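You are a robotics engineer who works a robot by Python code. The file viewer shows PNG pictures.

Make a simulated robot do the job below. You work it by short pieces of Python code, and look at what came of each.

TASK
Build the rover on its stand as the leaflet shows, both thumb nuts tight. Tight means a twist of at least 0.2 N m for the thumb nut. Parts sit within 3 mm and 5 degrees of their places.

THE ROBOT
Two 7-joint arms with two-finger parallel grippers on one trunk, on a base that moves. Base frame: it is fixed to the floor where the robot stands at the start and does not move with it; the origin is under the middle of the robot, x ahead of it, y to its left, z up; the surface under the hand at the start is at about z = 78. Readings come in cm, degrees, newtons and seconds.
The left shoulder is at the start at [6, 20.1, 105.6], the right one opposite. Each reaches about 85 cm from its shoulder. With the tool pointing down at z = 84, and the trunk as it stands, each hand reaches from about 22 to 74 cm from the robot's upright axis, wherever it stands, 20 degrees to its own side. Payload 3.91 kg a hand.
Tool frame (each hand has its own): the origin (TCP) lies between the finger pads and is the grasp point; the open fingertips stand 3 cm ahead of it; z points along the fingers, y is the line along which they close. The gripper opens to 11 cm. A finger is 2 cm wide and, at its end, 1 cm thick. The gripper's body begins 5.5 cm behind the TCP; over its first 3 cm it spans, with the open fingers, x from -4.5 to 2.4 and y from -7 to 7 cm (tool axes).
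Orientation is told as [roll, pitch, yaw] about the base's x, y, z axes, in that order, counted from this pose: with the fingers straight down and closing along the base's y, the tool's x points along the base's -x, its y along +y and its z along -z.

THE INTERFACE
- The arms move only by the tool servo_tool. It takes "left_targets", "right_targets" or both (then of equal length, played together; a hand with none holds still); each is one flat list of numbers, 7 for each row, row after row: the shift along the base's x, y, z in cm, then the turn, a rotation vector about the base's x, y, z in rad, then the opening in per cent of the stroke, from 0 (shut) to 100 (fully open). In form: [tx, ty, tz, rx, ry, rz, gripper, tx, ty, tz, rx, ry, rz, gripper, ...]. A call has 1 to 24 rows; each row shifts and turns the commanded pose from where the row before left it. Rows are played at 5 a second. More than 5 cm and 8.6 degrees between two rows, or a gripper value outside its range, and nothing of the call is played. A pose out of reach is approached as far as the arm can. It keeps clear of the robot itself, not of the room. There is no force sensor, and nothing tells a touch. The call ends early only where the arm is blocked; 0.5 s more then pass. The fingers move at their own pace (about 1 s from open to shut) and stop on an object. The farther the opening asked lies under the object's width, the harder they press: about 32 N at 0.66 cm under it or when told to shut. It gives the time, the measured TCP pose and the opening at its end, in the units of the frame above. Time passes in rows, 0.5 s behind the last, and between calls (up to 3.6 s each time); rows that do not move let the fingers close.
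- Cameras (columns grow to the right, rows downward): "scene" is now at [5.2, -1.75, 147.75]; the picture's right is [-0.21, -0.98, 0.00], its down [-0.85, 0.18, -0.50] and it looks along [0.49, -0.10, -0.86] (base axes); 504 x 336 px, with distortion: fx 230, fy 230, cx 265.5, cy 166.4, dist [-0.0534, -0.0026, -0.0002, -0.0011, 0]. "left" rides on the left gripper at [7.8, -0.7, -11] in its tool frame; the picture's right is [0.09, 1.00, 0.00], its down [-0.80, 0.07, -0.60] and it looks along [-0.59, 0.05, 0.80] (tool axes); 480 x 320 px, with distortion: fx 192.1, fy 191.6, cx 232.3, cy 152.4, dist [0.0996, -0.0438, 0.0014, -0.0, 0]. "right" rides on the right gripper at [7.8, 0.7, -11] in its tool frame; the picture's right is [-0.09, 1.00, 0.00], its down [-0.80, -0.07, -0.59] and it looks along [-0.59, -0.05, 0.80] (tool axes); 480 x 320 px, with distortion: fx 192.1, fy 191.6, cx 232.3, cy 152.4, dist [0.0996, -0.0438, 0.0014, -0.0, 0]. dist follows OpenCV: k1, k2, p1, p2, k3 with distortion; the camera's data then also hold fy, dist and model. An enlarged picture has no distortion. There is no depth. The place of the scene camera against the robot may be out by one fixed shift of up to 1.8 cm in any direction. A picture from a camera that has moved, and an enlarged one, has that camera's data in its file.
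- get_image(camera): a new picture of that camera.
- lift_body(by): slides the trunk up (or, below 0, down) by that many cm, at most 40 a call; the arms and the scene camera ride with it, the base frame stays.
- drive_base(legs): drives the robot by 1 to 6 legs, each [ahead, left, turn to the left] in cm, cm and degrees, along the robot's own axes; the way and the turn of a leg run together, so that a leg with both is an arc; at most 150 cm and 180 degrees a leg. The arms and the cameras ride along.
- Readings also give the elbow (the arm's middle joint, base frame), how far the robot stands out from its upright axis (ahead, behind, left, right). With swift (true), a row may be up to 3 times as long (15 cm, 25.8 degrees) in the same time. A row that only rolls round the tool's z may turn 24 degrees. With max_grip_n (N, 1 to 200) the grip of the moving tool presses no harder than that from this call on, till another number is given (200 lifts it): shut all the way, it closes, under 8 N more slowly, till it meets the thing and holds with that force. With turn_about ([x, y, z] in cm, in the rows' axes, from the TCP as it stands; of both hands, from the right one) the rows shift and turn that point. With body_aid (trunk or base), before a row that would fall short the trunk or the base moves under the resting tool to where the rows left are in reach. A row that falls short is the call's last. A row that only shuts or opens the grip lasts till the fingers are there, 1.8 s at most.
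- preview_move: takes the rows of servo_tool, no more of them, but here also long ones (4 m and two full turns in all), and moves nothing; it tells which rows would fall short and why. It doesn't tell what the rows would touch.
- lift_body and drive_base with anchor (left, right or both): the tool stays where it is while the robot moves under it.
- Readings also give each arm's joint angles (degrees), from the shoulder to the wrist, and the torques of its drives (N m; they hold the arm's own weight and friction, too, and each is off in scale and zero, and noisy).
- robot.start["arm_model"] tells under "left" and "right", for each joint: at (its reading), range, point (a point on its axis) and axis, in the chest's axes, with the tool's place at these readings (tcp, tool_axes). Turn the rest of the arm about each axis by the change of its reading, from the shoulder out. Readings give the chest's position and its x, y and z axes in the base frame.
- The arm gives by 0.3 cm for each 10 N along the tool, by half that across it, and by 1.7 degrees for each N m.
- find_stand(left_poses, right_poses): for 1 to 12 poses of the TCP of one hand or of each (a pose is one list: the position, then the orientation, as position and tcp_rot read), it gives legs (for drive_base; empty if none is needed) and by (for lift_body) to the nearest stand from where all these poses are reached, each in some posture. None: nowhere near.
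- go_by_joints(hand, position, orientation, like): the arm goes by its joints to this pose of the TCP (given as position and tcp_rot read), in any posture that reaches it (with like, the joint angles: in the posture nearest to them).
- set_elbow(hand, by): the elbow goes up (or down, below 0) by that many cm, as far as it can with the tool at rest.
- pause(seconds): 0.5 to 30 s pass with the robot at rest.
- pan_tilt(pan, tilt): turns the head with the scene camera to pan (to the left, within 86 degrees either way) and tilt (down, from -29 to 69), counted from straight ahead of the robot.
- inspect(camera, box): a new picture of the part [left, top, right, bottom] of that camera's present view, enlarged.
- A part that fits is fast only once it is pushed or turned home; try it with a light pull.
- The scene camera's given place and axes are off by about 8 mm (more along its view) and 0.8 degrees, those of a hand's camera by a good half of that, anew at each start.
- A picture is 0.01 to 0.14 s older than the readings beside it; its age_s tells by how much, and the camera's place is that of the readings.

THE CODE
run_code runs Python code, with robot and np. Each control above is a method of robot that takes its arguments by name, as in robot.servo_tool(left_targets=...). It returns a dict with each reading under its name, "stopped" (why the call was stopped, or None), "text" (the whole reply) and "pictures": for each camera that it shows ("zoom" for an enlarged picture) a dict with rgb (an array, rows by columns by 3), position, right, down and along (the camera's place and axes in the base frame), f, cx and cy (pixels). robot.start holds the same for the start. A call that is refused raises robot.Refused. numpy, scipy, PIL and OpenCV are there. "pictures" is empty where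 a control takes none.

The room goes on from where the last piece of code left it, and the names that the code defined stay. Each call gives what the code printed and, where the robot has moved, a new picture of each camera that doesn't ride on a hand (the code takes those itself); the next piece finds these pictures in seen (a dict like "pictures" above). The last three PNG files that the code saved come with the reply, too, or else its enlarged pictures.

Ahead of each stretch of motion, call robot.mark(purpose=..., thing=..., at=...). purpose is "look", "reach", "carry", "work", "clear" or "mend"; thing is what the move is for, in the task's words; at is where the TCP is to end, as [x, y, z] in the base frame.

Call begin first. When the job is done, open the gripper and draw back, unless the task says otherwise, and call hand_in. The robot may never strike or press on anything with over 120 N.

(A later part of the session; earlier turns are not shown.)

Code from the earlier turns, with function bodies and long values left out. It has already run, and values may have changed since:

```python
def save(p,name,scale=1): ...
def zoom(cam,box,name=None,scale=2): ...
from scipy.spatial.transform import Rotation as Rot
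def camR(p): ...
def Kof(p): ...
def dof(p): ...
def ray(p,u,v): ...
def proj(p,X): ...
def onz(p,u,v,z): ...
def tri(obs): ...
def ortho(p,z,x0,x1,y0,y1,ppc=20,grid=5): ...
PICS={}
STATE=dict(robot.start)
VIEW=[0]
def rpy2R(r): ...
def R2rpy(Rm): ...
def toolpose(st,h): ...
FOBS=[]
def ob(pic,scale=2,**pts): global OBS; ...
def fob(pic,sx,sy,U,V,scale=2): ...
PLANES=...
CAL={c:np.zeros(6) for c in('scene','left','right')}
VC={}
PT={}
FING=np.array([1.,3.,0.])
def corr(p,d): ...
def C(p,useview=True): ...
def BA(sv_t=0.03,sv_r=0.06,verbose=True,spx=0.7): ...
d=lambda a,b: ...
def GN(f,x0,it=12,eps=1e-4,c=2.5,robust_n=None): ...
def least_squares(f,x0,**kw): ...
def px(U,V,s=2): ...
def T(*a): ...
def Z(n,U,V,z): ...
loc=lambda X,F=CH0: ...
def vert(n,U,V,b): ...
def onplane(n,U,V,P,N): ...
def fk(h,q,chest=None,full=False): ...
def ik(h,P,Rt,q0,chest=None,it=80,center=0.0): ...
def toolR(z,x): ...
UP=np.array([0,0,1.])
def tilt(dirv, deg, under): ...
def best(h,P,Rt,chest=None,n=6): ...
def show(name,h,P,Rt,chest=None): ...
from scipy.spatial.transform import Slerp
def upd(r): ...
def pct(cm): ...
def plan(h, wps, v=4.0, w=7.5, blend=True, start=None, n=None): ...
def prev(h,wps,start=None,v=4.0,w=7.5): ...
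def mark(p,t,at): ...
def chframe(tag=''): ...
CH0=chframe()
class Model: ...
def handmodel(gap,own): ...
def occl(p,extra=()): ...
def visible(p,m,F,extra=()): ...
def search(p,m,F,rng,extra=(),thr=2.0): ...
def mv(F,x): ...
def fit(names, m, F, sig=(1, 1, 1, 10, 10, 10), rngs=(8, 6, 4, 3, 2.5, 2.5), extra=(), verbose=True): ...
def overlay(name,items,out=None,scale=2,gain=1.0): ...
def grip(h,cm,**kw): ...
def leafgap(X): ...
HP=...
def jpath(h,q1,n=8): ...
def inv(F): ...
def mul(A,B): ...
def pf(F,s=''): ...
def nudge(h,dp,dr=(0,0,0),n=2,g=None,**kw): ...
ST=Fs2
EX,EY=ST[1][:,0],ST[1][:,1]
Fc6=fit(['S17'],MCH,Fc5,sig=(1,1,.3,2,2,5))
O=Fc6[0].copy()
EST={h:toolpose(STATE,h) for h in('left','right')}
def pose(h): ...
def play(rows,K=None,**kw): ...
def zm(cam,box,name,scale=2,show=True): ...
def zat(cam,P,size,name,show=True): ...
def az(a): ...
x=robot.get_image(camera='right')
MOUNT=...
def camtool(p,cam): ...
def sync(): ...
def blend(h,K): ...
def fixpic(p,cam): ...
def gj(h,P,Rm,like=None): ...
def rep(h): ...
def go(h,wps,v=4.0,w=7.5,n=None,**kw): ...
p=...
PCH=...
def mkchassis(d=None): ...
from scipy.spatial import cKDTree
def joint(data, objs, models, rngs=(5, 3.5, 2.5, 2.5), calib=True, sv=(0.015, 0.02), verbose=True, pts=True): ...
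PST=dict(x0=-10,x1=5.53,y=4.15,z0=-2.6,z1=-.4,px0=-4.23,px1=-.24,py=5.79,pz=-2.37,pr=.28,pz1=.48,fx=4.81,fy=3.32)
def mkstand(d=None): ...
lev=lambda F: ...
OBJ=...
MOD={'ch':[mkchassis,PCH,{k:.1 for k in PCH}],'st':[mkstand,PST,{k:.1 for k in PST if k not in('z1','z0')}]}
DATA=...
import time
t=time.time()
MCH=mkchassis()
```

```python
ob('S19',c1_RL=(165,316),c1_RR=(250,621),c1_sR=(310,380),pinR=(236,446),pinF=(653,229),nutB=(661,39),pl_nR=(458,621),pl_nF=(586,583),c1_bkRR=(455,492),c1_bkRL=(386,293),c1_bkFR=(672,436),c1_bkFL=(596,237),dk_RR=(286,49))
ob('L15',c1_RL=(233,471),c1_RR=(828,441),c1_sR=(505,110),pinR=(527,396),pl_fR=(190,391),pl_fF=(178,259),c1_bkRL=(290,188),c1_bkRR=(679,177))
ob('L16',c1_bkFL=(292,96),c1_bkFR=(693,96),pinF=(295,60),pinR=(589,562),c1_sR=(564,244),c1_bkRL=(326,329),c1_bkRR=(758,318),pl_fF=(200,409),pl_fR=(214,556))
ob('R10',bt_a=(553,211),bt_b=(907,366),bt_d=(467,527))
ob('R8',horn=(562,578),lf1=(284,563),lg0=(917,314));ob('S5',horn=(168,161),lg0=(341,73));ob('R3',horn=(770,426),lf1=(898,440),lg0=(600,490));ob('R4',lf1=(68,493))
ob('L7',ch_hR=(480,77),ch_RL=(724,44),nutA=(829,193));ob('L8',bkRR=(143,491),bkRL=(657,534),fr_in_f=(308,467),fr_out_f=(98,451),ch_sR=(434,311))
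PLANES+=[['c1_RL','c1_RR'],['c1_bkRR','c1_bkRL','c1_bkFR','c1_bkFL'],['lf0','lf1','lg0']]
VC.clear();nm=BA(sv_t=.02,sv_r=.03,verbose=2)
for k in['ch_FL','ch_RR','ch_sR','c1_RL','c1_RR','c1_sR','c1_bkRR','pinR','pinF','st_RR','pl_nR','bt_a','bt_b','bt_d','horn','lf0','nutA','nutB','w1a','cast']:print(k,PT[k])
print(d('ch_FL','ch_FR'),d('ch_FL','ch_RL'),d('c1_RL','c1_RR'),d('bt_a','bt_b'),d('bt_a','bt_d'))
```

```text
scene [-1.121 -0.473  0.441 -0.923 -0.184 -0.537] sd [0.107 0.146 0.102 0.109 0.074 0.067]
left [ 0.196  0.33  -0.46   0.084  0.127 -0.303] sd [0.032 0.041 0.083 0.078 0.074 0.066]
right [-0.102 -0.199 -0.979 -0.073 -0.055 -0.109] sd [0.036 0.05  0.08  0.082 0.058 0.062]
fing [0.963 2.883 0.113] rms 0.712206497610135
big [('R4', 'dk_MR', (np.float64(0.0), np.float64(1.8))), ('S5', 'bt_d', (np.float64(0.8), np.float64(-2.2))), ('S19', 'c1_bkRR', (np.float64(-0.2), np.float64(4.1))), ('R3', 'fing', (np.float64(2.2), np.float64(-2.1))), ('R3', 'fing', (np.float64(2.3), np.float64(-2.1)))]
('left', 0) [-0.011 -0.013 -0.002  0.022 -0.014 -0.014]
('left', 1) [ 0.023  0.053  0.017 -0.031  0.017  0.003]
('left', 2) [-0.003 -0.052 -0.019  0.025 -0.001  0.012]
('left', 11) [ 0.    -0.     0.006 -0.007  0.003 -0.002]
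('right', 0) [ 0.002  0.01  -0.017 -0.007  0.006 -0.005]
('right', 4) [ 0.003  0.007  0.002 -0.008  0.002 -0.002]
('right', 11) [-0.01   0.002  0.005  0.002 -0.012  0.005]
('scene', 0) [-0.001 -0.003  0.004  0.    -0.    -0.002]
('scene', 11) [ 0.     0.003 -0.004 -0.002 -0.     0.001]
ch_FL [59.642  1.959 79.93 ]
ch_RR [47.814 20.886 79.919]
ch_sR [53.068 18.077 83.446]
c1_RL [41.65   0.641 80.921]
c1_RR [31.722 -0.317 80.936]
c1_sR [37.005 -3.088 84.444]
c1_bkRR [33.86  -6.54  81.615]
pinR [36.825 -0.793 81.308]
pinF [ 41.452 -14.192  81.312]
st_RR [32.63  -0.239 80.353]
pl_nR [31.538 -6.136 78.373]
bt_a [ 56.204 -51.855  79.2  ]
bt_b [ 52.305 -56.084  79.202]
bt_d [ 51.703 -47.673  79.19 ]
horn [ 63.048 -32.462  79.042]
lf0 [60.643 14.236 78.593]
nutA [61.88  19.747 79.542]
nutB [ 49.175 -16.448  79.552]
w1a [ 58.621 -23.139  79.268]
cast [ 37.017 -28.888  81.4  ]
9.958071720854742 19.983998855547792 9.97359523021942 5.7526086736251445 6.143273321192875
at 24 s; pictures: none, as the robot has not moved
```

```python
CH0=chframe()
ey=PT['c1_RL']-PT['c1_RR'];ey[2]=0;ey/=np.linalg.norm(ey);ex=np.cross(ey,UP)
CH1=((PT['c1_RL']+PT['c1_RR'])/2+10*ex,np.stack([ex,ey,UP],1));pf(CH1)
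for k in['c1_sR','c1_bkRR','c1_bkRL','c1_bkFR','c1_bkFL','pinR','pinF']:print(k,loc(PT[k],CH1))
OBJ={'ch0':['ch',CH0,(1,1,1,.03,.03,5)],'ch1':['ch',CH1,(1,1,1,.05,.05,5)]}
MOD={'ch':[mkchassis,PCH,{k:.03 for k in PCH}]}
DATA=[(n,'ch0') for n in['L1','L3','R2','S1','S6','L5','L6','L8','L9']]+[(n,'ch1') for n in['S19','L15','L16']]
joint(DATA,OBJ,MOD,rngs=(4,3,2.5,2.5),calib=False,sv=(.05,.1))
MCH=mkchassis();overlay('L15',[(MCH,OBJ['ch1'][1])]);overlay('L8',[(MCH,OBJ['ch0'][1])],gain=1.5);overlay('S19',[(MCH,OBJ['ch1'][1])])
```

```text
[37.646 -9.792 80.929] [  0.     0.   -84.49]
c1_sR [-6.735  0.005  3.515]
c1_bkRR [-3.6   -3.457  0.686]
c1_bkRL [-3.616  3.466  0.669]
c1_bkFR [ 2.909 -3.428  0.692]
c1_bkFL [2.947 3.495 0.692]
pinR [-9.037  0.047  0.379]
pinF [4.745 3.366 0.383]
   left 0 ch0 1662 med px 0.40 [ 0.002 -0.01  -0.038  0.05  -0.056  0.027]
   left 0 ch0 1077 med px 0.37 [ 0.002 -0.01  -0.038  0.05  -0.056  0.027]
   right 0 ch0 1563 med px 0.20 [ 0.001  0.013 -0.     0.044 -0.005  0.029]
   scene 0 ch0 1669 med px 0.14 [ 0.023  0.003  0.003 -0.014  0.006  0.008]
   scene 0 ch0 1348 med px 0.17 [ 0.023  0.003  0.003 -0.014  0.006  0.008]
   left 1 ch0 828 med px 0.42 [ 0.034  0.06   0.017 -0.004  0.041  0.014]
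   left 1 ch0 393 med px 0.30 [ 0.034  0.06   0.017 -0.004  0.041  0.014]
   left 2 ch0 619 med px 0.44 [-0.003 -0.091 -0.004 -0.016  0.079  0.045]
   left 2 ch0 419 med px 0.56 [-0.003 -0.091 -0.004 -0.016  0.079  0.045]
   scene 11 ch1 1741 med px 0.30 [ 0.029  0.021  0.011  0.008 -0.018 -0.02 ]
   left 11 ch1 1044 med px 0.26 [-0.014  0.015 -0.031 -0.011  0.04   0.032]
   left 11 ch1 1150 med px 0.28 [-0.014  0.015 -0.031 -0.011  0.04   0.032]
ch0 [53.727 11.423 79.892] [ -0.    -0.01 -84.44]
ch1 [37.651 -9.775 80.916] [ -0.03  -0.03 -84.43]
ch {'hx': -9.001, 'hr': 0.35, 'fx': 4.834, 'fy': 3.312, 'cx': 6.821, 'cr': 0.831, 'r0': -9.24, 'r1': -8.755, 'r2': -4.621, 'r3': -4.147, 'ya': 1.321, 'yb': 3.924, 'yc': 4.388, 'yd': 4.89, 'rh': 0.895, 'b0': -3.569, 'b1': -3.254, 'b2': -1.88, 'b3': 2.999, 'b4': 2.694, 'b5': 1.345, 'ba': 1.011, 'bb': 3.181, 'bc': 3.481, 'bh': 0.688, 'p0': -6.704, 'p1': 3.808, 'pr': 0.483, 'ph': 2.158, 'sr': 0.302, 's0': 8.545, 's1': 9.717, 'sy': 1.072, 'sh': 1.004, 't0': 8.897, 't1': 9.375, 'ty': 0.638, 'th': 0.44}
at 24 s; pictures: L15.png, L8.png, S19.png
```

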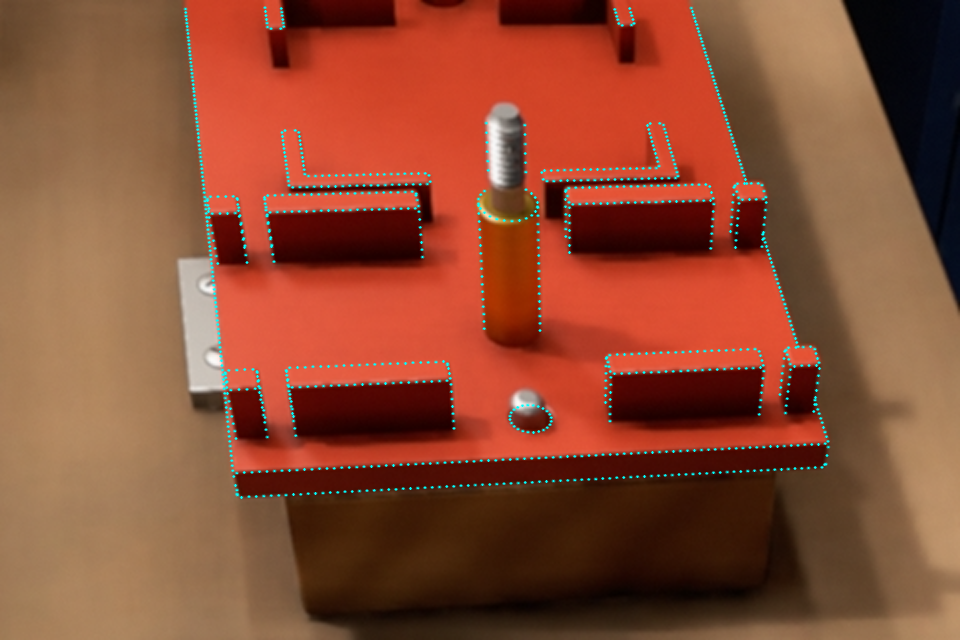

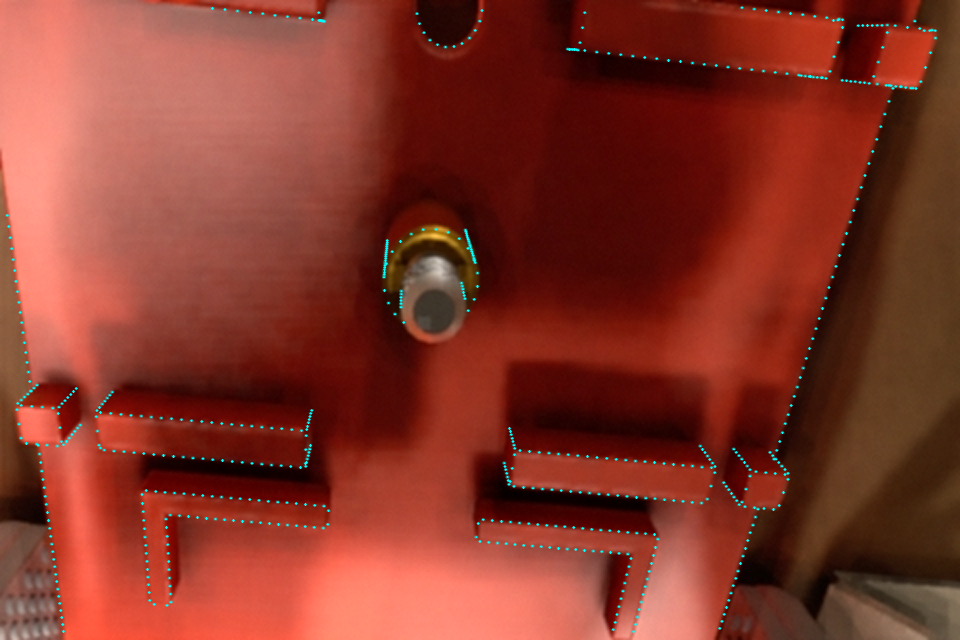

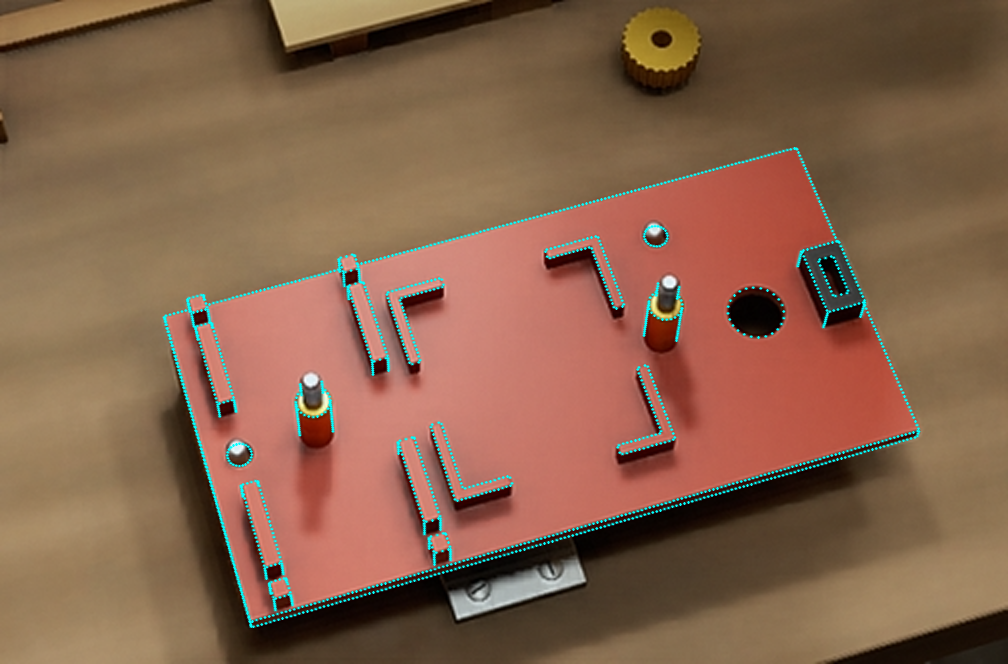

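```python
CH=OBJ['ch1'][1];O=CH[0];EX,EY=CH[1][:,0],CH[1][:,1];ZT=78.1
PSV=dict(L=2.0,W=1.0,H=3.7,fl=2.72,f0=2.75,f1=3.0,sx=-1.05,br=.6,bh=3.95,sr=.3,sh=4.9,lx=1.5,l0=.5,l1=1.8)
def mkservo(d=None):
    g=type('o',(),d or PSV);m=Model();m.step=.08;m.box([-g.L,-g.W,0],[g.L,g.W,g.H])
    for sg in(1,-1):
        m.box([sg*g.L,-g.W,g.f0],[sg*g.fl,g.W,g.f1],None)
        for z in(g.f0,g.f1):
            m.seg([sg*g.fl,-g.W,z],[sg*g.fl,g.W,z])
            for y in(g.W,-g.W): m.seg([sg*g.L,y,z],[sg*g.fl,y,z])
        pl=[(-g.lx,g.l0),(g.lx,g.l0),(g.lx,g.l1),(-g.lx,g.l1),(-g.lx,g.l0)]
        for a,b in zip(pl[:-1],pl[1:]): m.seg([a[0],sg*g.W,a[1]],[b[0],sg*g.W,b[1]])
    m.cyl([g.sx,0,0],g.br,g.H,g.bh,ends=(),sil=False);m.circ([g.sx,0,g.bh],g.br,n=36);m.cyl([g.sx,0,0],g.sr,g.bh,g.sh-.2,ends=());m.circ([g.sx,0,g.sh],.13,n=12)
    return m
def yawF(P,xdir):
    x=np.array([xdir[0],xdir[1],0.]);x/=np.linalg.norm(x);return np.array(P,float),np.stack([x,np.cross(UP,x),UP],1)
b1=Z('R9',373,392,ZT);b2=Z('R9',625,380,ZT);print(b1,b2,np.linalg.norm(b1-b2),vert('R9',346,267,b1),vert('R9',628,252,b2))
F=yawF(b1,b2-b1);SV2=((b1+b2)/2+F[1][:,1],F[1])
for nme,a in[('fl top',(302,294)),('fl bot',(302,303))]:print(nme,loc(onplane('R9',*a,b1,F[1][:,1]),SV2))
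for nme,a in[('label',(396,332)),('label',(589,364)),('flR',(678,274))]:print(nme,loc(onplane('R9',*a,b1,F[1][:,1]),SV2))
for nme,a in[('boss',(411,194)),('shaft',(405,155))]:print(nme,loc(onplane('R9',*a,SV2[0],F[1][:,1]),SV2))
b1=Z('S7',315,426,ZT);b2=Z('S7',537,549,ZT);F=yawF(b1,b1-b2);SV1=((b1+b2)/2-F[1][:,1],F[1]);pf(SV1);pf(SV2)
for nme,a in[('top',(366,283)),('fl top',(313,292)),('fl bot',(311,298)),('fl top',(625,456)),('label',(369,374)),('label',(514,505))]:print(nme,loc(onplane('S7',*a,b1,F[1][:,1]),SV1))
for nme,a in[('boss',(571,321)),('shaft',(585,289))]:print(nme,loc(onplane('S7',*a,SV1[0],F[1][:,1]),SV1))
```

```text
[ 72.639 -31.481  78.1  ] [ 71.719 -35.333  78.1  ] 3.9594185119150893 [ 72.638 -31.535  81.812] [ 71.72  -35.328  81.839]
fl top [-2.64  -1.     3.072]
fl bot [-2.678 -1.     2.824]
label [-1.423 -1.     1.857]
label [ 1.422 -1.     0.579]
flR [ 2.683 -1.     3.094]
boss [-0.995 -0.     3.902]
shaft [-0.987 -0.     4.831]
 [ 50.439 -32.163  78.1  ] [ 0.    0.   42.28]
 [ 73.151 -33.639  78.1  ] [   0.      0.   -103.43]
top [1.964 1.    3.729]
fl top [2.705 1.    2.926]
fl bot [2.705 1.    2.774]
fl top [-2.671  1.     3.058]
label [1.451 1.    1.817]
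label [-1.399  1.     0.695]
boss [-0.948 -0.     3.995]
shaft [-0.964  0.     4.8  ]
at 24 s; pictures: none, as the robot has not moved
```

```python
PSV.update(L=1.99,W=1.0,H=3.72,fl=2.69,f0=2.8,f1=3.06,sx=-1.0,br=.6,bh=3.95,sr=.3,sh=4.82,lx=1.42,l0=.6,l1=1.85)
zat('scene',SV1[0]+2*UP,5,'S20',show=False);zat('right',SV2[0]+2*UP,4.5,'R11',show=False)
OBJ2={'sv1':['sv',SV1,(1,1,.1,.03,.03,5)],'sv2':['sv',SV2,(1,1,.1,.03,.03,5)]}
MOD2={'sv':[mkservo,PSV,{k:.04 for k in PSV if k!='L'}]}
joint([('S7','sv1'),('S20','sv1'),('R3','sv1'),('R9','sv2'),('R11','sv2')],OBJ2,MOD2,rngs=(5,4,3,2.5),calib=False,sv=(.02,.03))
MSV=mkservo();SV1=OBJ2['sv1'][1];SV2=OBJ2['sv2'][1];overlay('R11',[(MSV,SV2)],gain=1.8);overlay('S20',[(MSV,SV1)],gain=1.5)
def tooltri(h,*a):
    A=np.zeros((3,3));b=np.zeros(3);rs=[]
    for n,U,V in a:
        F=inv(toolpose(PICS[n]['state'],h));o,dd=ray(C(n),*px(U,V));o=F[0]+F[1]@o;dd=F[1]@dd;M=np.eye(3)-np.outer(dd,dd);A+=M;b+=M@o;rs.append((o,M))
    X=np.linalg.solve(A,b);return X,[round(float(np.linalg.norm(M@(X-o))),2) for o,M in rs]
print('box top',tooltri('left',('S12',553,118),('S16',698,197),('S14',690,152)))
print('box bottom',tooltri('left',('S12',572,205),('S16',692,260),('S14',683,221)))
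for a in[(113,230),(178,170),(203,311),(264,246)]:
    F=inv(toolpose(PICS['S16']['state'],'left'));o,dd=ray(C('S16'),*px(*a));o=F[0]+F[1]@o;dd=F[1]@dd;print('cam',[ (o+dd*(y-o[1])/dd[1]).round(1) for y in(-2.7,1.3)])
print('gear shaft',Z('S5',318,283,ZT),vert('S5',332,221,Z('S5',312,285,ZT)))
zm('scene',[90,150,190,217],'S21')
```

```text
scene 0 sv1 600 med px 0.25 [ 0.002  0.002 -0.002 -0.006  0.005  0.005]
   scene 11 sv1 600 med px 0.23 [ 0.002  0.002 -0.001 -0.003  0.005  0.003]
   right 0 sv1 591 med px 0.24 [ 0.003  0.005  0.001 -0.009  0.007  0.   ]
   right 11 sv2 549 med px 0.22 [-0.    -0.001 -0.003  0.021 -0.    -0.001]
   right 11 sv2 545 med px 0.33 [-0.    -0.001 -0.003  0.021 -0.    -0.001]
sv1 [ 50.51  -32.142  78.02 ] [-0.    0.01 42.75]
sv2 [ 73.162 -33.651  78.025] [  -0.02    0.   -103.36]
sv {'W': 0.99, 'H': 3.748, 'fl': 2.702, 'f0': 2.812, 'f1': 3.041, 'sx': -1.001, 'br': 0.57, 'bh': 4.025, 'sr': 0.292, 'sh': 4.86, 'lx': 1.419, 'l0': 0.659, 'l1': 1.911}
box top (array([-4.624, -1.05 , -9.031]), [0.14, 0.1, 0.04])
box bottom (array([-4.518, -1.476, -6.189]), [0.05, 0.04, 0.02])
cam [array([ 10.2,  -2.7, -17.6]), array([ 10. ,   1.3, -10.6])]
cam [array([  8.6,  -2.7, -19.3]), array([  8.2,   1.3, -12.6])]
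cam [array([  8.6,  -2.7, -12.9]), array([ 8.2,  1.3, -5.2])]
cam [array([  7. ,  -2.7, -15.2]), array([ 6.3,  1.3, -7.8])]
gear shaft [ 57.241 -36.416  78.1  ] [ 57.268 -36.071  81.466]
at 24 s; pictures: R11.png, S20.png, S21.png
```

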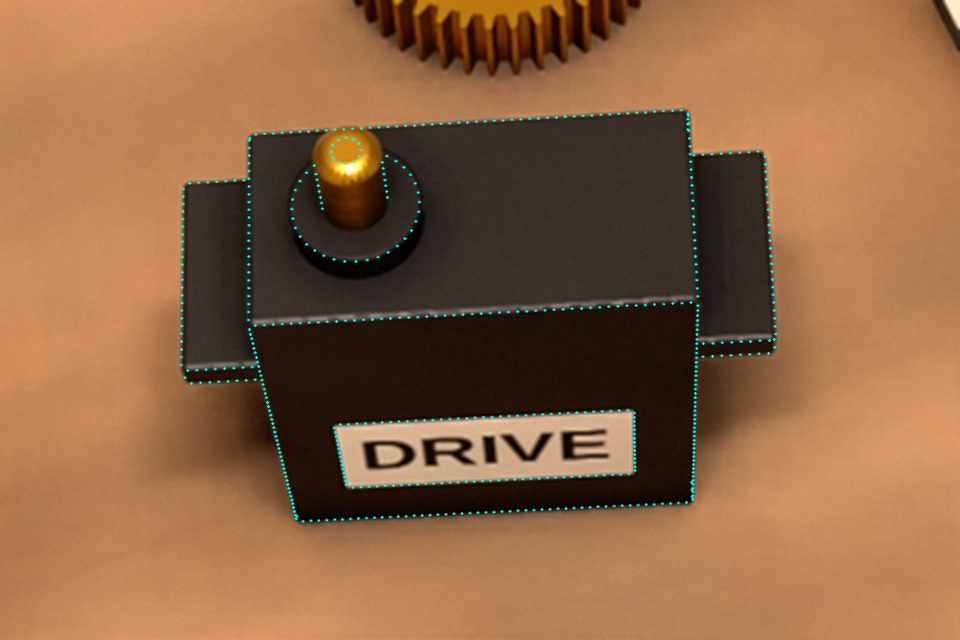

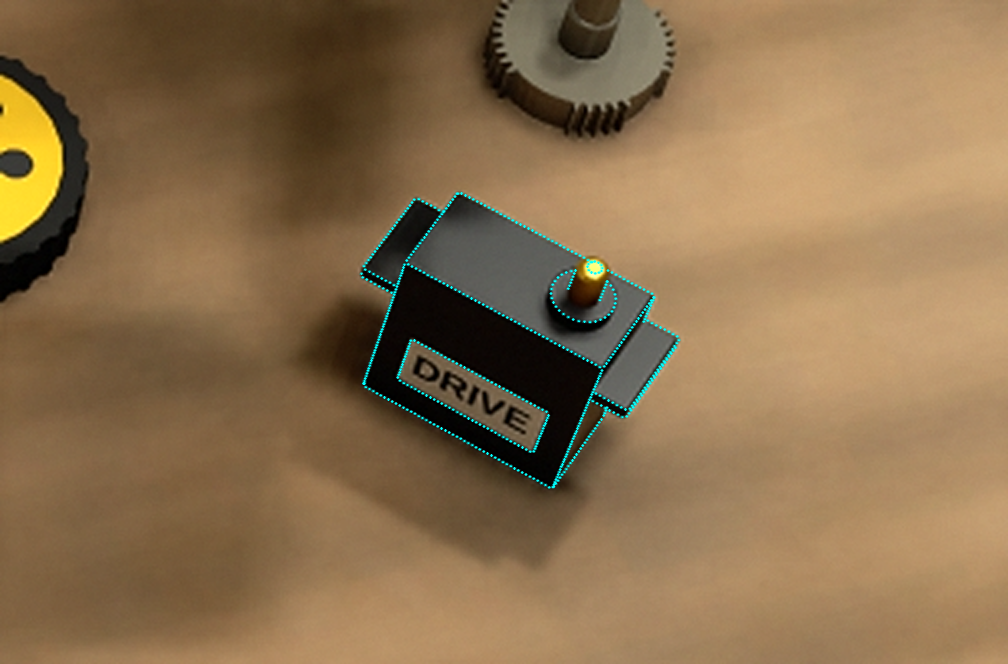

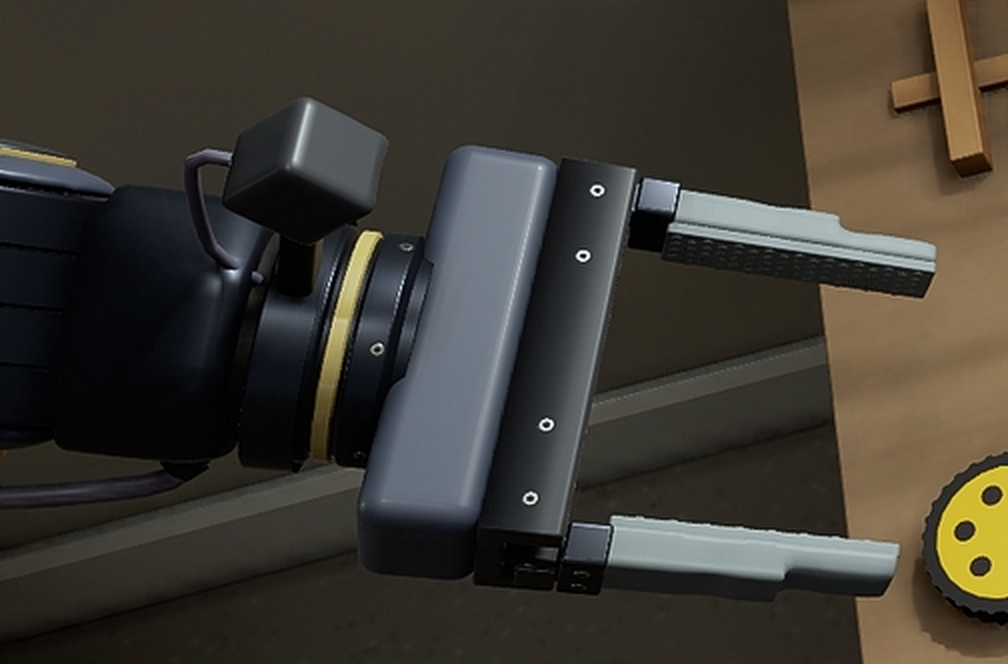

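```python
zm('right',[0,0,480,320],'R12',show=False)
def toolray(n,U,V):
    p=PICS[n];F=inv(toolpose(p['state'],p['cam']));o,dd=ray(C(n),*px(U,V));return F[0]+F[1]@o,F[1]@dd
for a in[(213,386),(721,356)]:
    o,dd=toolray('R12',*a);X=o+dd*(-5.5-o[2])/dd[2];print('front edge',X)
for a in[(173,467),(755,432)]:
    o,dd=toolray('R12',*a);print('rear edge',o+dd*(X[0]-o[0])/dd[0])
for a in[(150,492),(775,462)]:
    o,dd=toolray('R12',*a);print('blue',o+dd*(2.3-o[0])/dd[0])
lf0,lf1=PT['lf0'],PT['lf1'];print(lf0,lf1,PT['lg0']);u=(lf1-lf0)/np.linalg.norm(lf1-lf0)
for n,a in[('S8',(769,48)),('R12',(237,0)),('R12',(320,172))]:
    X=onplane(n,*a,lf1,u);print(n,X,np.degrees(np.arctan2(np.linalg.norm((X-lf1)[:2]),(X-lf1)[2])))
top=onplane('S8',769,48,lf1,u);vv=(top-lf1)/np.linalg.norm(top-lf1);nn=np.cross(u,vv);nn*=-np.sign(nn[0])
def leaf(X):
    a=(X-lf1)@nn;b=(X-lf1)@u
    return np.hypot(max(a,0),max(b,0)) if max(a,b)>0 else max(a,b)
def svgrip(F,side,beta=55,dyaw=0,cn=.65,cs=1.14):
    n=side*F[1][:,1];dv=Rot.from_euler('z',dyaw,degrees=True).apply(-n);Rm=tilt(dv,beta,False);c=F[0]+n*cn+UP*cs
    return c-3*Rm[:,2],Rm
BODY=np.array([[x,y,z] for x in(1.9,) for y in(-5.65,5.65) for z in(-5.5,)]+[[2.4,y,-7.5] for y in(-6.3,6.3)]+[[1,y,z] for y in(-4.9,4.9) for z in(-5,-2,0)])
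for dy in(0,4,8):
    P,Rm=svgrip(SV2,-1,55,dy);print(dy,P,[round(leaf(P+Rm@b),2) for b in BODY])
```

```text
front edge [ 1.949 -5.892 -5.5  ]
front edge [ 1.958  6.19  -5.5  ]
rear edge [ 1.958 -5.575 -7.621]
rear edge [ 1.958  5.722 -7.464]
blue [ 2.3   -5.389 -8.299]
blue [ 2.3    5.426 -8.25 ]
[60.643 14.236 78.593] [ 64.74  -27.547  78.576] [ 66.28  -40.386  78.583]
S8 [ 79.788 -26.082 104.561] 30.191418430009417
R12 [ 75.077 -26.54   95.505] 31.527634797914594
R12 [ 71.421 -26.896  90.079] 30.264437306464103
0 [ 70.139 -32.933  80.886] [np.float64(0.55), np.float64(10.78), np.float64(2.25), np.float64(11.81), np.float64(0.35), np.float64(0.91), np.float64(1.44), np.float64(9.87), np.float64(10.18), np.float64(10.71)]
4 [ 70.106 -33.102  80.886] [np.float64(0.98), np.float64(11.19), np.float64(2.74), np.float64(12.24), np.float64(0.82), np.float64(1.04), np.float64(1.47), np.float64(10.29), np.float64(10.51), np.float64(10.93)]
8 [ 70.084 -33.272  80.886] [np.float64(1.39), np.float64(11.58), np.float64(3.21), np.float64(12.65), np.float64(1.31), np.float64(1.2), np.float64(1.52), np.float64(10.7), np.float64(10.83), np.float64(11.14)]
at 24 s; pictures: 106_zoom.png
```

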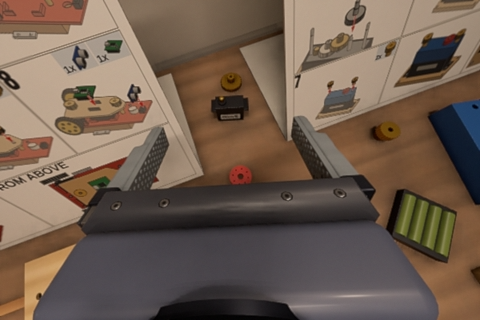

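```python
Pg,Rg=svgrip(SV2,-1,55,4)
mark('reach','far servo',Pg)
p0,_=pose('right');Pa=Pg-2.5*Rg[:,2]
go('right',[((p0+Pa)/2+[-.6,0,0],None,6.4),(Pa,Rg,6.4)],v=2.6)
zat('right',SV2[0]+2*UP,6,'R13',show=False)
F=fit(['R13'],MSV,SV2,sig=(.5,.5,.3,.1,.1,2),rngs=(14,10,6,4,3));pf(F);overlay('R13',[(MSV,F)],gain=1.6);zm('right',[0,0,480,320],'R14')
```

```text
right t 25.3 [ 67.74 -32.81  82.43] [  0.37  55.26 170.97] gap 6.39 q [34.4, 61.5, 27.7, 86.9, -155.1, 31.2, -65.5] tq [-6.65, -12.61, 7.44, -2.34, -0.35, 0.44, 0.01] chest [0.28, -0.05, 105.59]
   err [ 0.348  0.041 -0.109] [ 0.251  0.238 -0.033]
fit ['R13'] n 545 med px 0.21 moved [ 0.031 -0.17   0.079 -0.06  -0.032 -0.038] sd [0.005 0.009 0.015 0.074 0.08  0.112]
 [ 72.99  -33.642  78.104] [  -0.08   -0.03 -103.4 ]
at 25 s; pictures: scene, R13.png, R14.png
```

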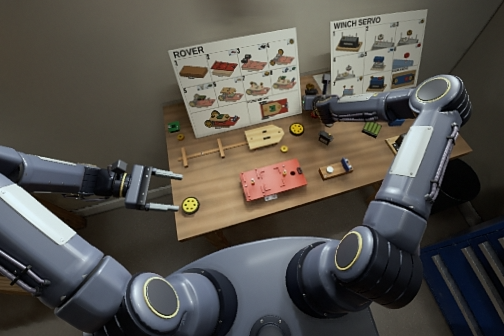

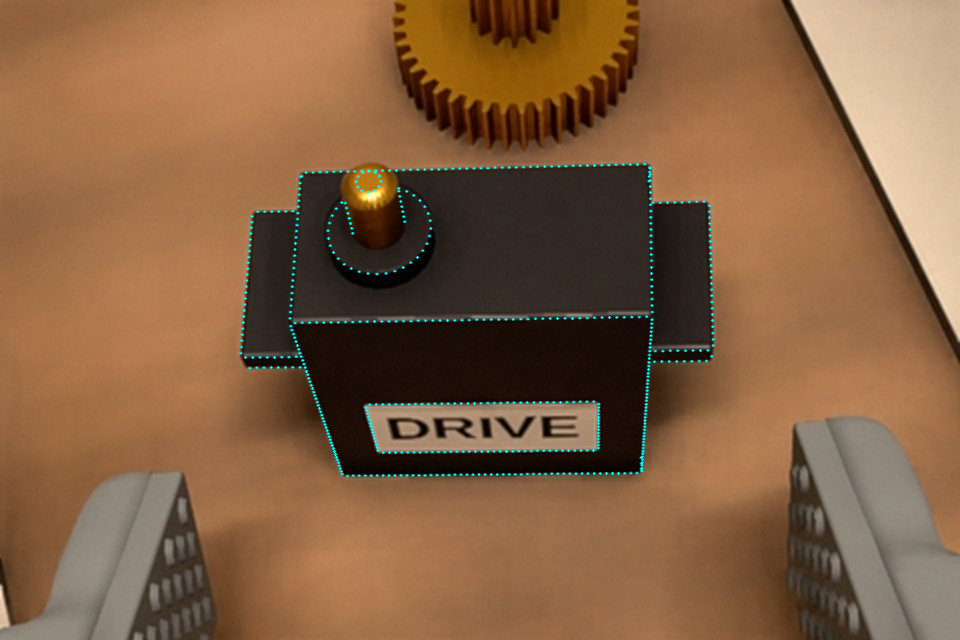

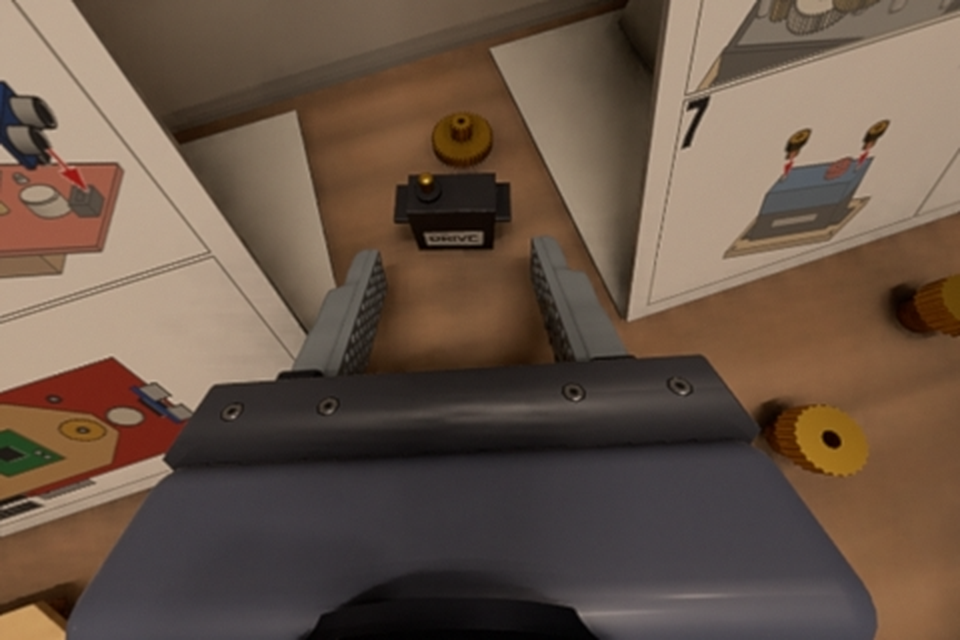

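```python
for a in[(183,474),(795,425)]:
    o,dd=toolray('R13',*a);print([(o+dd*(z-o[2])/dd[2]).round(3) for z in(2.9,3.0)])
SV2=lev(F);Pg,Rg=svgrip(SV2,-1,55,4)
go('right',[(Pg,Rg,6.4)],v=1.3)
zat('right',SV2[0]+2*UP,5,'R15',show=False)
F=fit(['R15'],MSV,SV2,sig=(.5,.5,.3,.1,.1,2),rngs=(14,10,6,4,3));pf(F);overlay('R15',[(MSV,F)],gain=1.6)
def tipin(h,F):
    G=mul(inv(F),pose(h));return [(G[0]+G[1]@np.array([x,0,2.95])).round(2) for x in(.96,0,-.96)]
print(tipin('right',F))
```

```text
[array([ 0.901, -3.341,  2.9  ]), array([ 0.849, -3.368,  3.   ])]
[array([0.927, 3.316, 2.9  ]), array([0.875, 3.335, 3.   ])]
right t 26.9 [ 70.06 -33.01  80.99] [ -0.75  54.67 170.02] gap 6.39 q [32.3, 65.0, 26.0, 79.7, -153.0, 27.4, -67.1] tq [-6.56, -13.42, 7.11, -2.97, -0.34, 0.35, 0.01] chest [0.28, -0.04, 105.59]
   err [-0.127 -0.081 -0.026] [-0.484 -0.256 -0.039]
fit ['R15'] n 540 med px 0.28 moved [-0.029 -0.027  0.063 -0.194 -0.011 -0.136] sd [0.004 0.006 0.012 0.067 0.075 0.093]
 [ 72.971 -33.608  78.166] [  -0.19   -0.01 -103.54]
[array([-0.12, -0.02,  1.9 ]), array([-0.09, -0.57,  1.12]), array([-0.05, -1.13,  0.33])]
at 27 s; pictures: scene, R15.png
```

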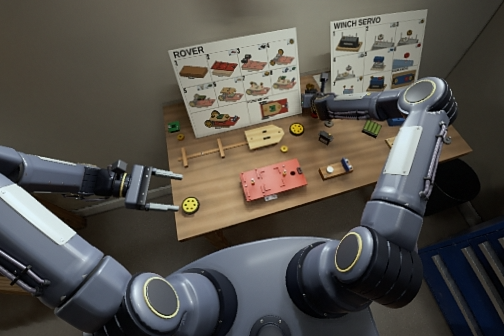

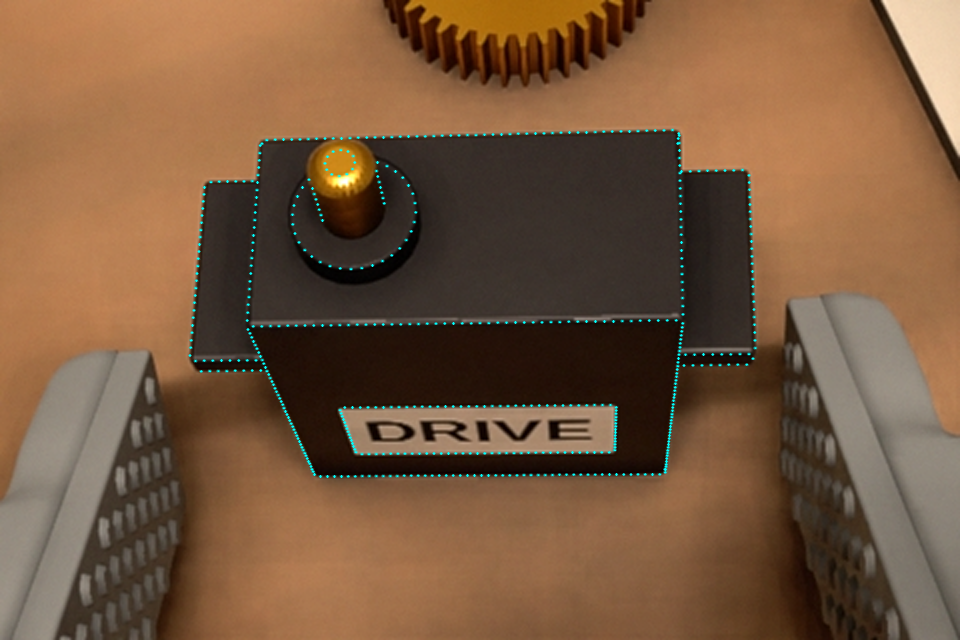

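```python
grip('right',0)
zat('right',SV2[0]+2*UP,5,'R16',show=False)
F0_=mv(F,np.array([0,0,0,0,0,3.4]));F0_=(F0_[0]+F0_[1][:,0]*-.08,F0_[1])
F=fit(['R16'],MSV,F0_,sig=(.5,.5,.3,2,2,2),rngs=(14,10,6,4,3));pf(F);overlay('R16',[(MSV,F)],gain=1.6);print(tipin('right',F))
G_sv=mul(inv(pose('right')),F);pf(G_sv,'in tool')
```

```text
right t 27.9 [ 70.03 -32.93  80.92] [ -0.61  54.6  170.22] gap 3.91 q [32.1, 64.9, 25.8, 79.7, -152.6, 27.3, -67.2] tq [-7.21, -13.25, 6.77, -2.84, -0.32, 0.39, -0.05] chest [0.29, -0.04, 105.59]
fit ['R16'] n 508 med px 0.28 moved [-0.087 -0.043 -0.078 -0.142 -0.224 -3.459] sd [0.007 0.007 0.013 0.091 0.128 0.113]
 [ 72.958 -33.437  78.089] [  -0.33   -0.24 -103.59]
[array([-0.03, -0.02,  1.91]), array([ 0.01, -0.57,  1.12]), array([ 0.04, -1.12,  0.34])]
in tool [-0.592  0.046  4.062] [125.14   3.85  92.02]
at 28 s; pictures: scene, R16.png
```

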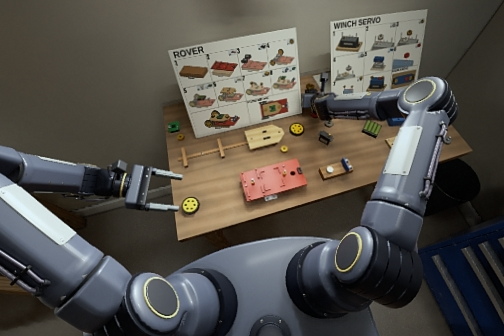

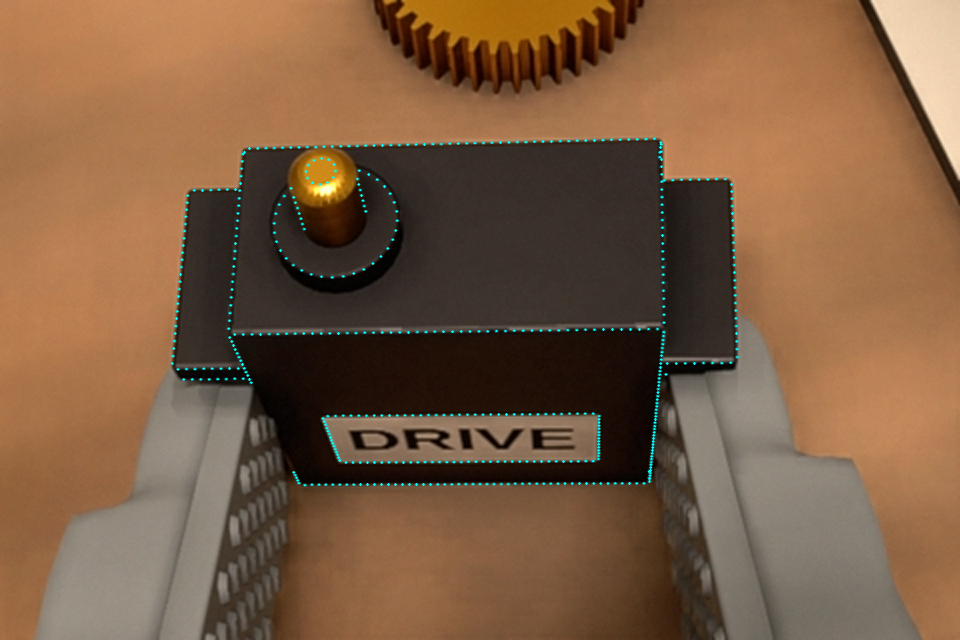

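```python
SVfar=(np.array([-6.688,1.226,.99]),np.array([[1,0,0],[0,0,-1],[0,1,0.]]).T)
Tg=mul(mul(CH,SVfar),inv(G_sv));print(Tg[0],R2rpy(Tg[1]))
p0,Rr=pose('right');sl=Slerp([0,1],Rot.from_matrix([Rr,Tg[1]]))
wps=[(p0+[-.4,0,2.5],None),(p0+[-5,.5,8],None),([55,-22,93],sl(.4).as_matrix()),(Tg[0]+[2,-3,7.5],sl(.93).as_matrix()),(Tg[0]+[.3,0,4],Tg[1]),(Tg[0]+[0,0,1.6],Tg[1])]
def simulate(h,wps,v=4,w=7.5,every=3,start=None,q=None):
    rows=plan(h,wps,v,w,start=start);p,Rm=pose(h) if start is None else start;q=np.array(STATE[h+'_joint angles']) if q is None else q
    for i,row in enumerate(rows):
        p=p+row[:3];Rm=Rot.from_rotvec(row[3:6]).as_matrix()@Rm;q,e=ik(h,p,Rm,q,it=15,center=.1)
        if i%every==0 or i==len(rows)-1: W=p+HP@Rm.T;print(i,p.round(1),q.round(),'e',round(e,2),'elbow',fk(h,q,full=True)[2][3].round(),'minz',W[:,2].min().round(1),'leaf',round(min(leaf(w_) for w_ in W[4:]),1))
    return q
simulate('right',wps);prev('right',wps)
```

```text
[41.048 -2.929 84.879] [  -5.226  -35.007 -171.995]
0 [ 69.8 -32.9  82.4] [  31.   63.   25.   81. -150.   27.  -68.] e 0.02 elbow [ 32. -40. 115.] minz 79.9 leaf 1.7
3 [ 63.7 -31.   89.5] [  28.   46.   22.   97. -135.   26.  -73.] e 0.01 elbow [ 28. -39. 124.] minz 86.8 leaf 10.1
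6 [ 57.8 -24.9  91.9] [  14.   37.   16.   99.  -69.   30. -127.] e 0.0 elbow [ 26. -34. 129.] minz 88.7 leaf 14.3
9 [ 52.1 -18.1  92.9] [  12.   40.   27.   94.  -48.   55. -141.] e 0.0 elbow [ 27. -33. 128.] minz 89.7 leaf 14.1
12 [ 46.8 -10.9  92.6] [   7.   48.   31.   87.  -37.   75. -143.] e 0.0 elbow [ 31. -31. 126.] minz 89.3 leaf 13.4
15 [41.8 -3.8 89.9] [   1.   62.   33.   80.  -28.   86. -141.] e 0.0 elbow [ 36. -26. 121.] minz 86.4 leaf 12.1
17 [41.  -2.9 86.5] [   1.   66.   32.   80.  -29.   84. -141.] e 0.01 elbow [ 37. -25. 118.] minz 83.0 leaf 10.5
every row is in reach
at 28 s; pictures: scene
```

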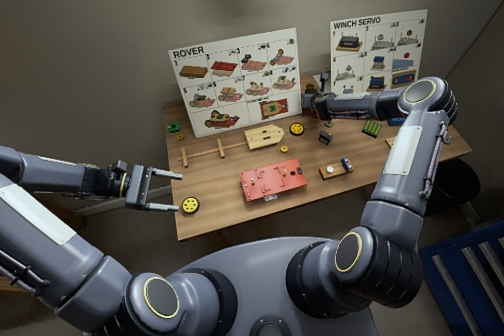

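```python
mark('carry','far servo',Tg[0])
go('right',wps,v=3.5,w=6.5)
Pm=O-6.7*EX+3*EY+1.5*UP
zat('right',Pm,7,'R17');zat('left',Pm,6,'L17');zat('scene',Pm,7,'S22')
```

```text
right t 33.0 [40.98 -3.2  85.99] [  -4.79  -34.82 -172.11] gap 0.0 q [0.6, 65.5, 30.2, 80.7, -28.8, 83.1, -141.4] tq [-6.93, -11.67, 6.51, -2.55, 0.33, 0.46, -0.1] chest [0.16, 0.03, 105.54]
   err [0.067 0.274 0.488] [ 0.332  0.234 -0.134]
at 33 s; pictures: scene, R17.png, L17.png, S22.png
```

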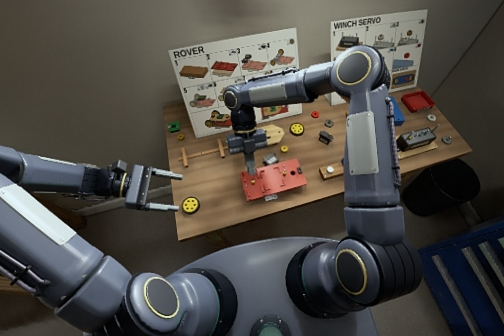

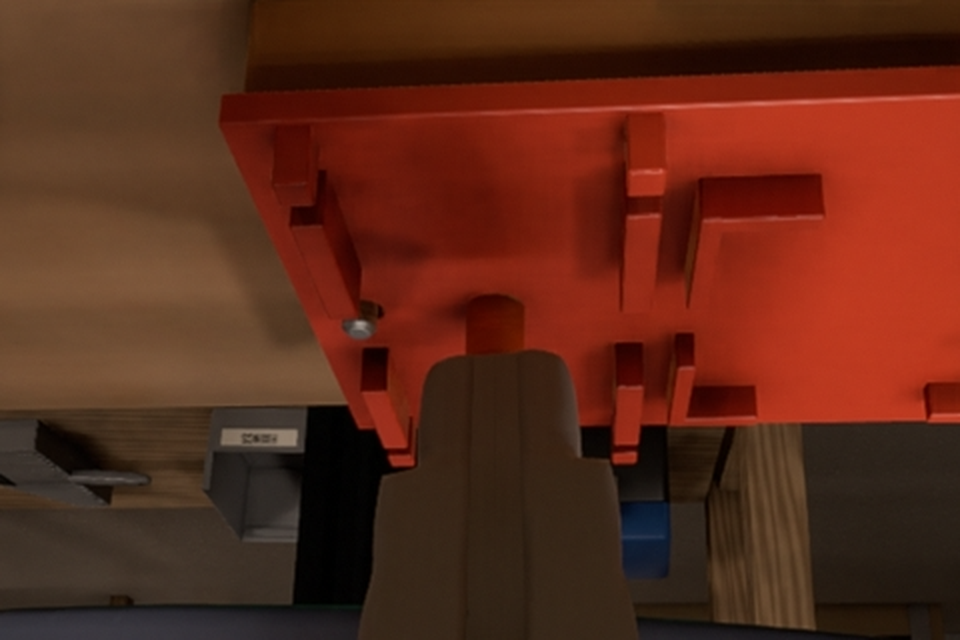

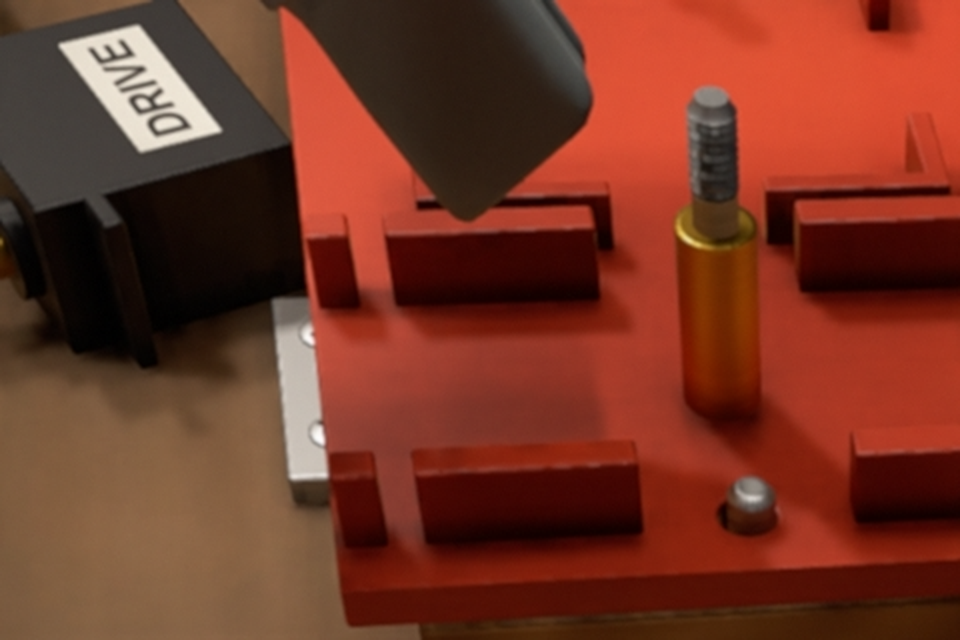

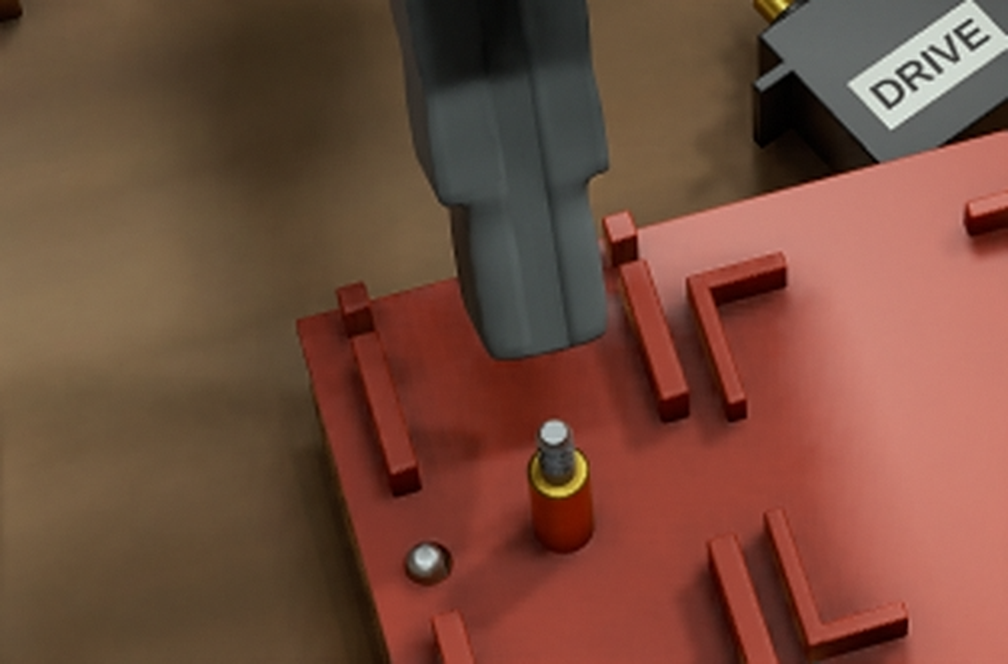

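```python
zat('scene',[47,-10,79],11,'S23');zat('left',[46,-9,79],6,'L18');zm('right',[0,0,480,320],'R18')
```

```text
at 33 s; pictures: S23.png, L18.png, R18.png
```

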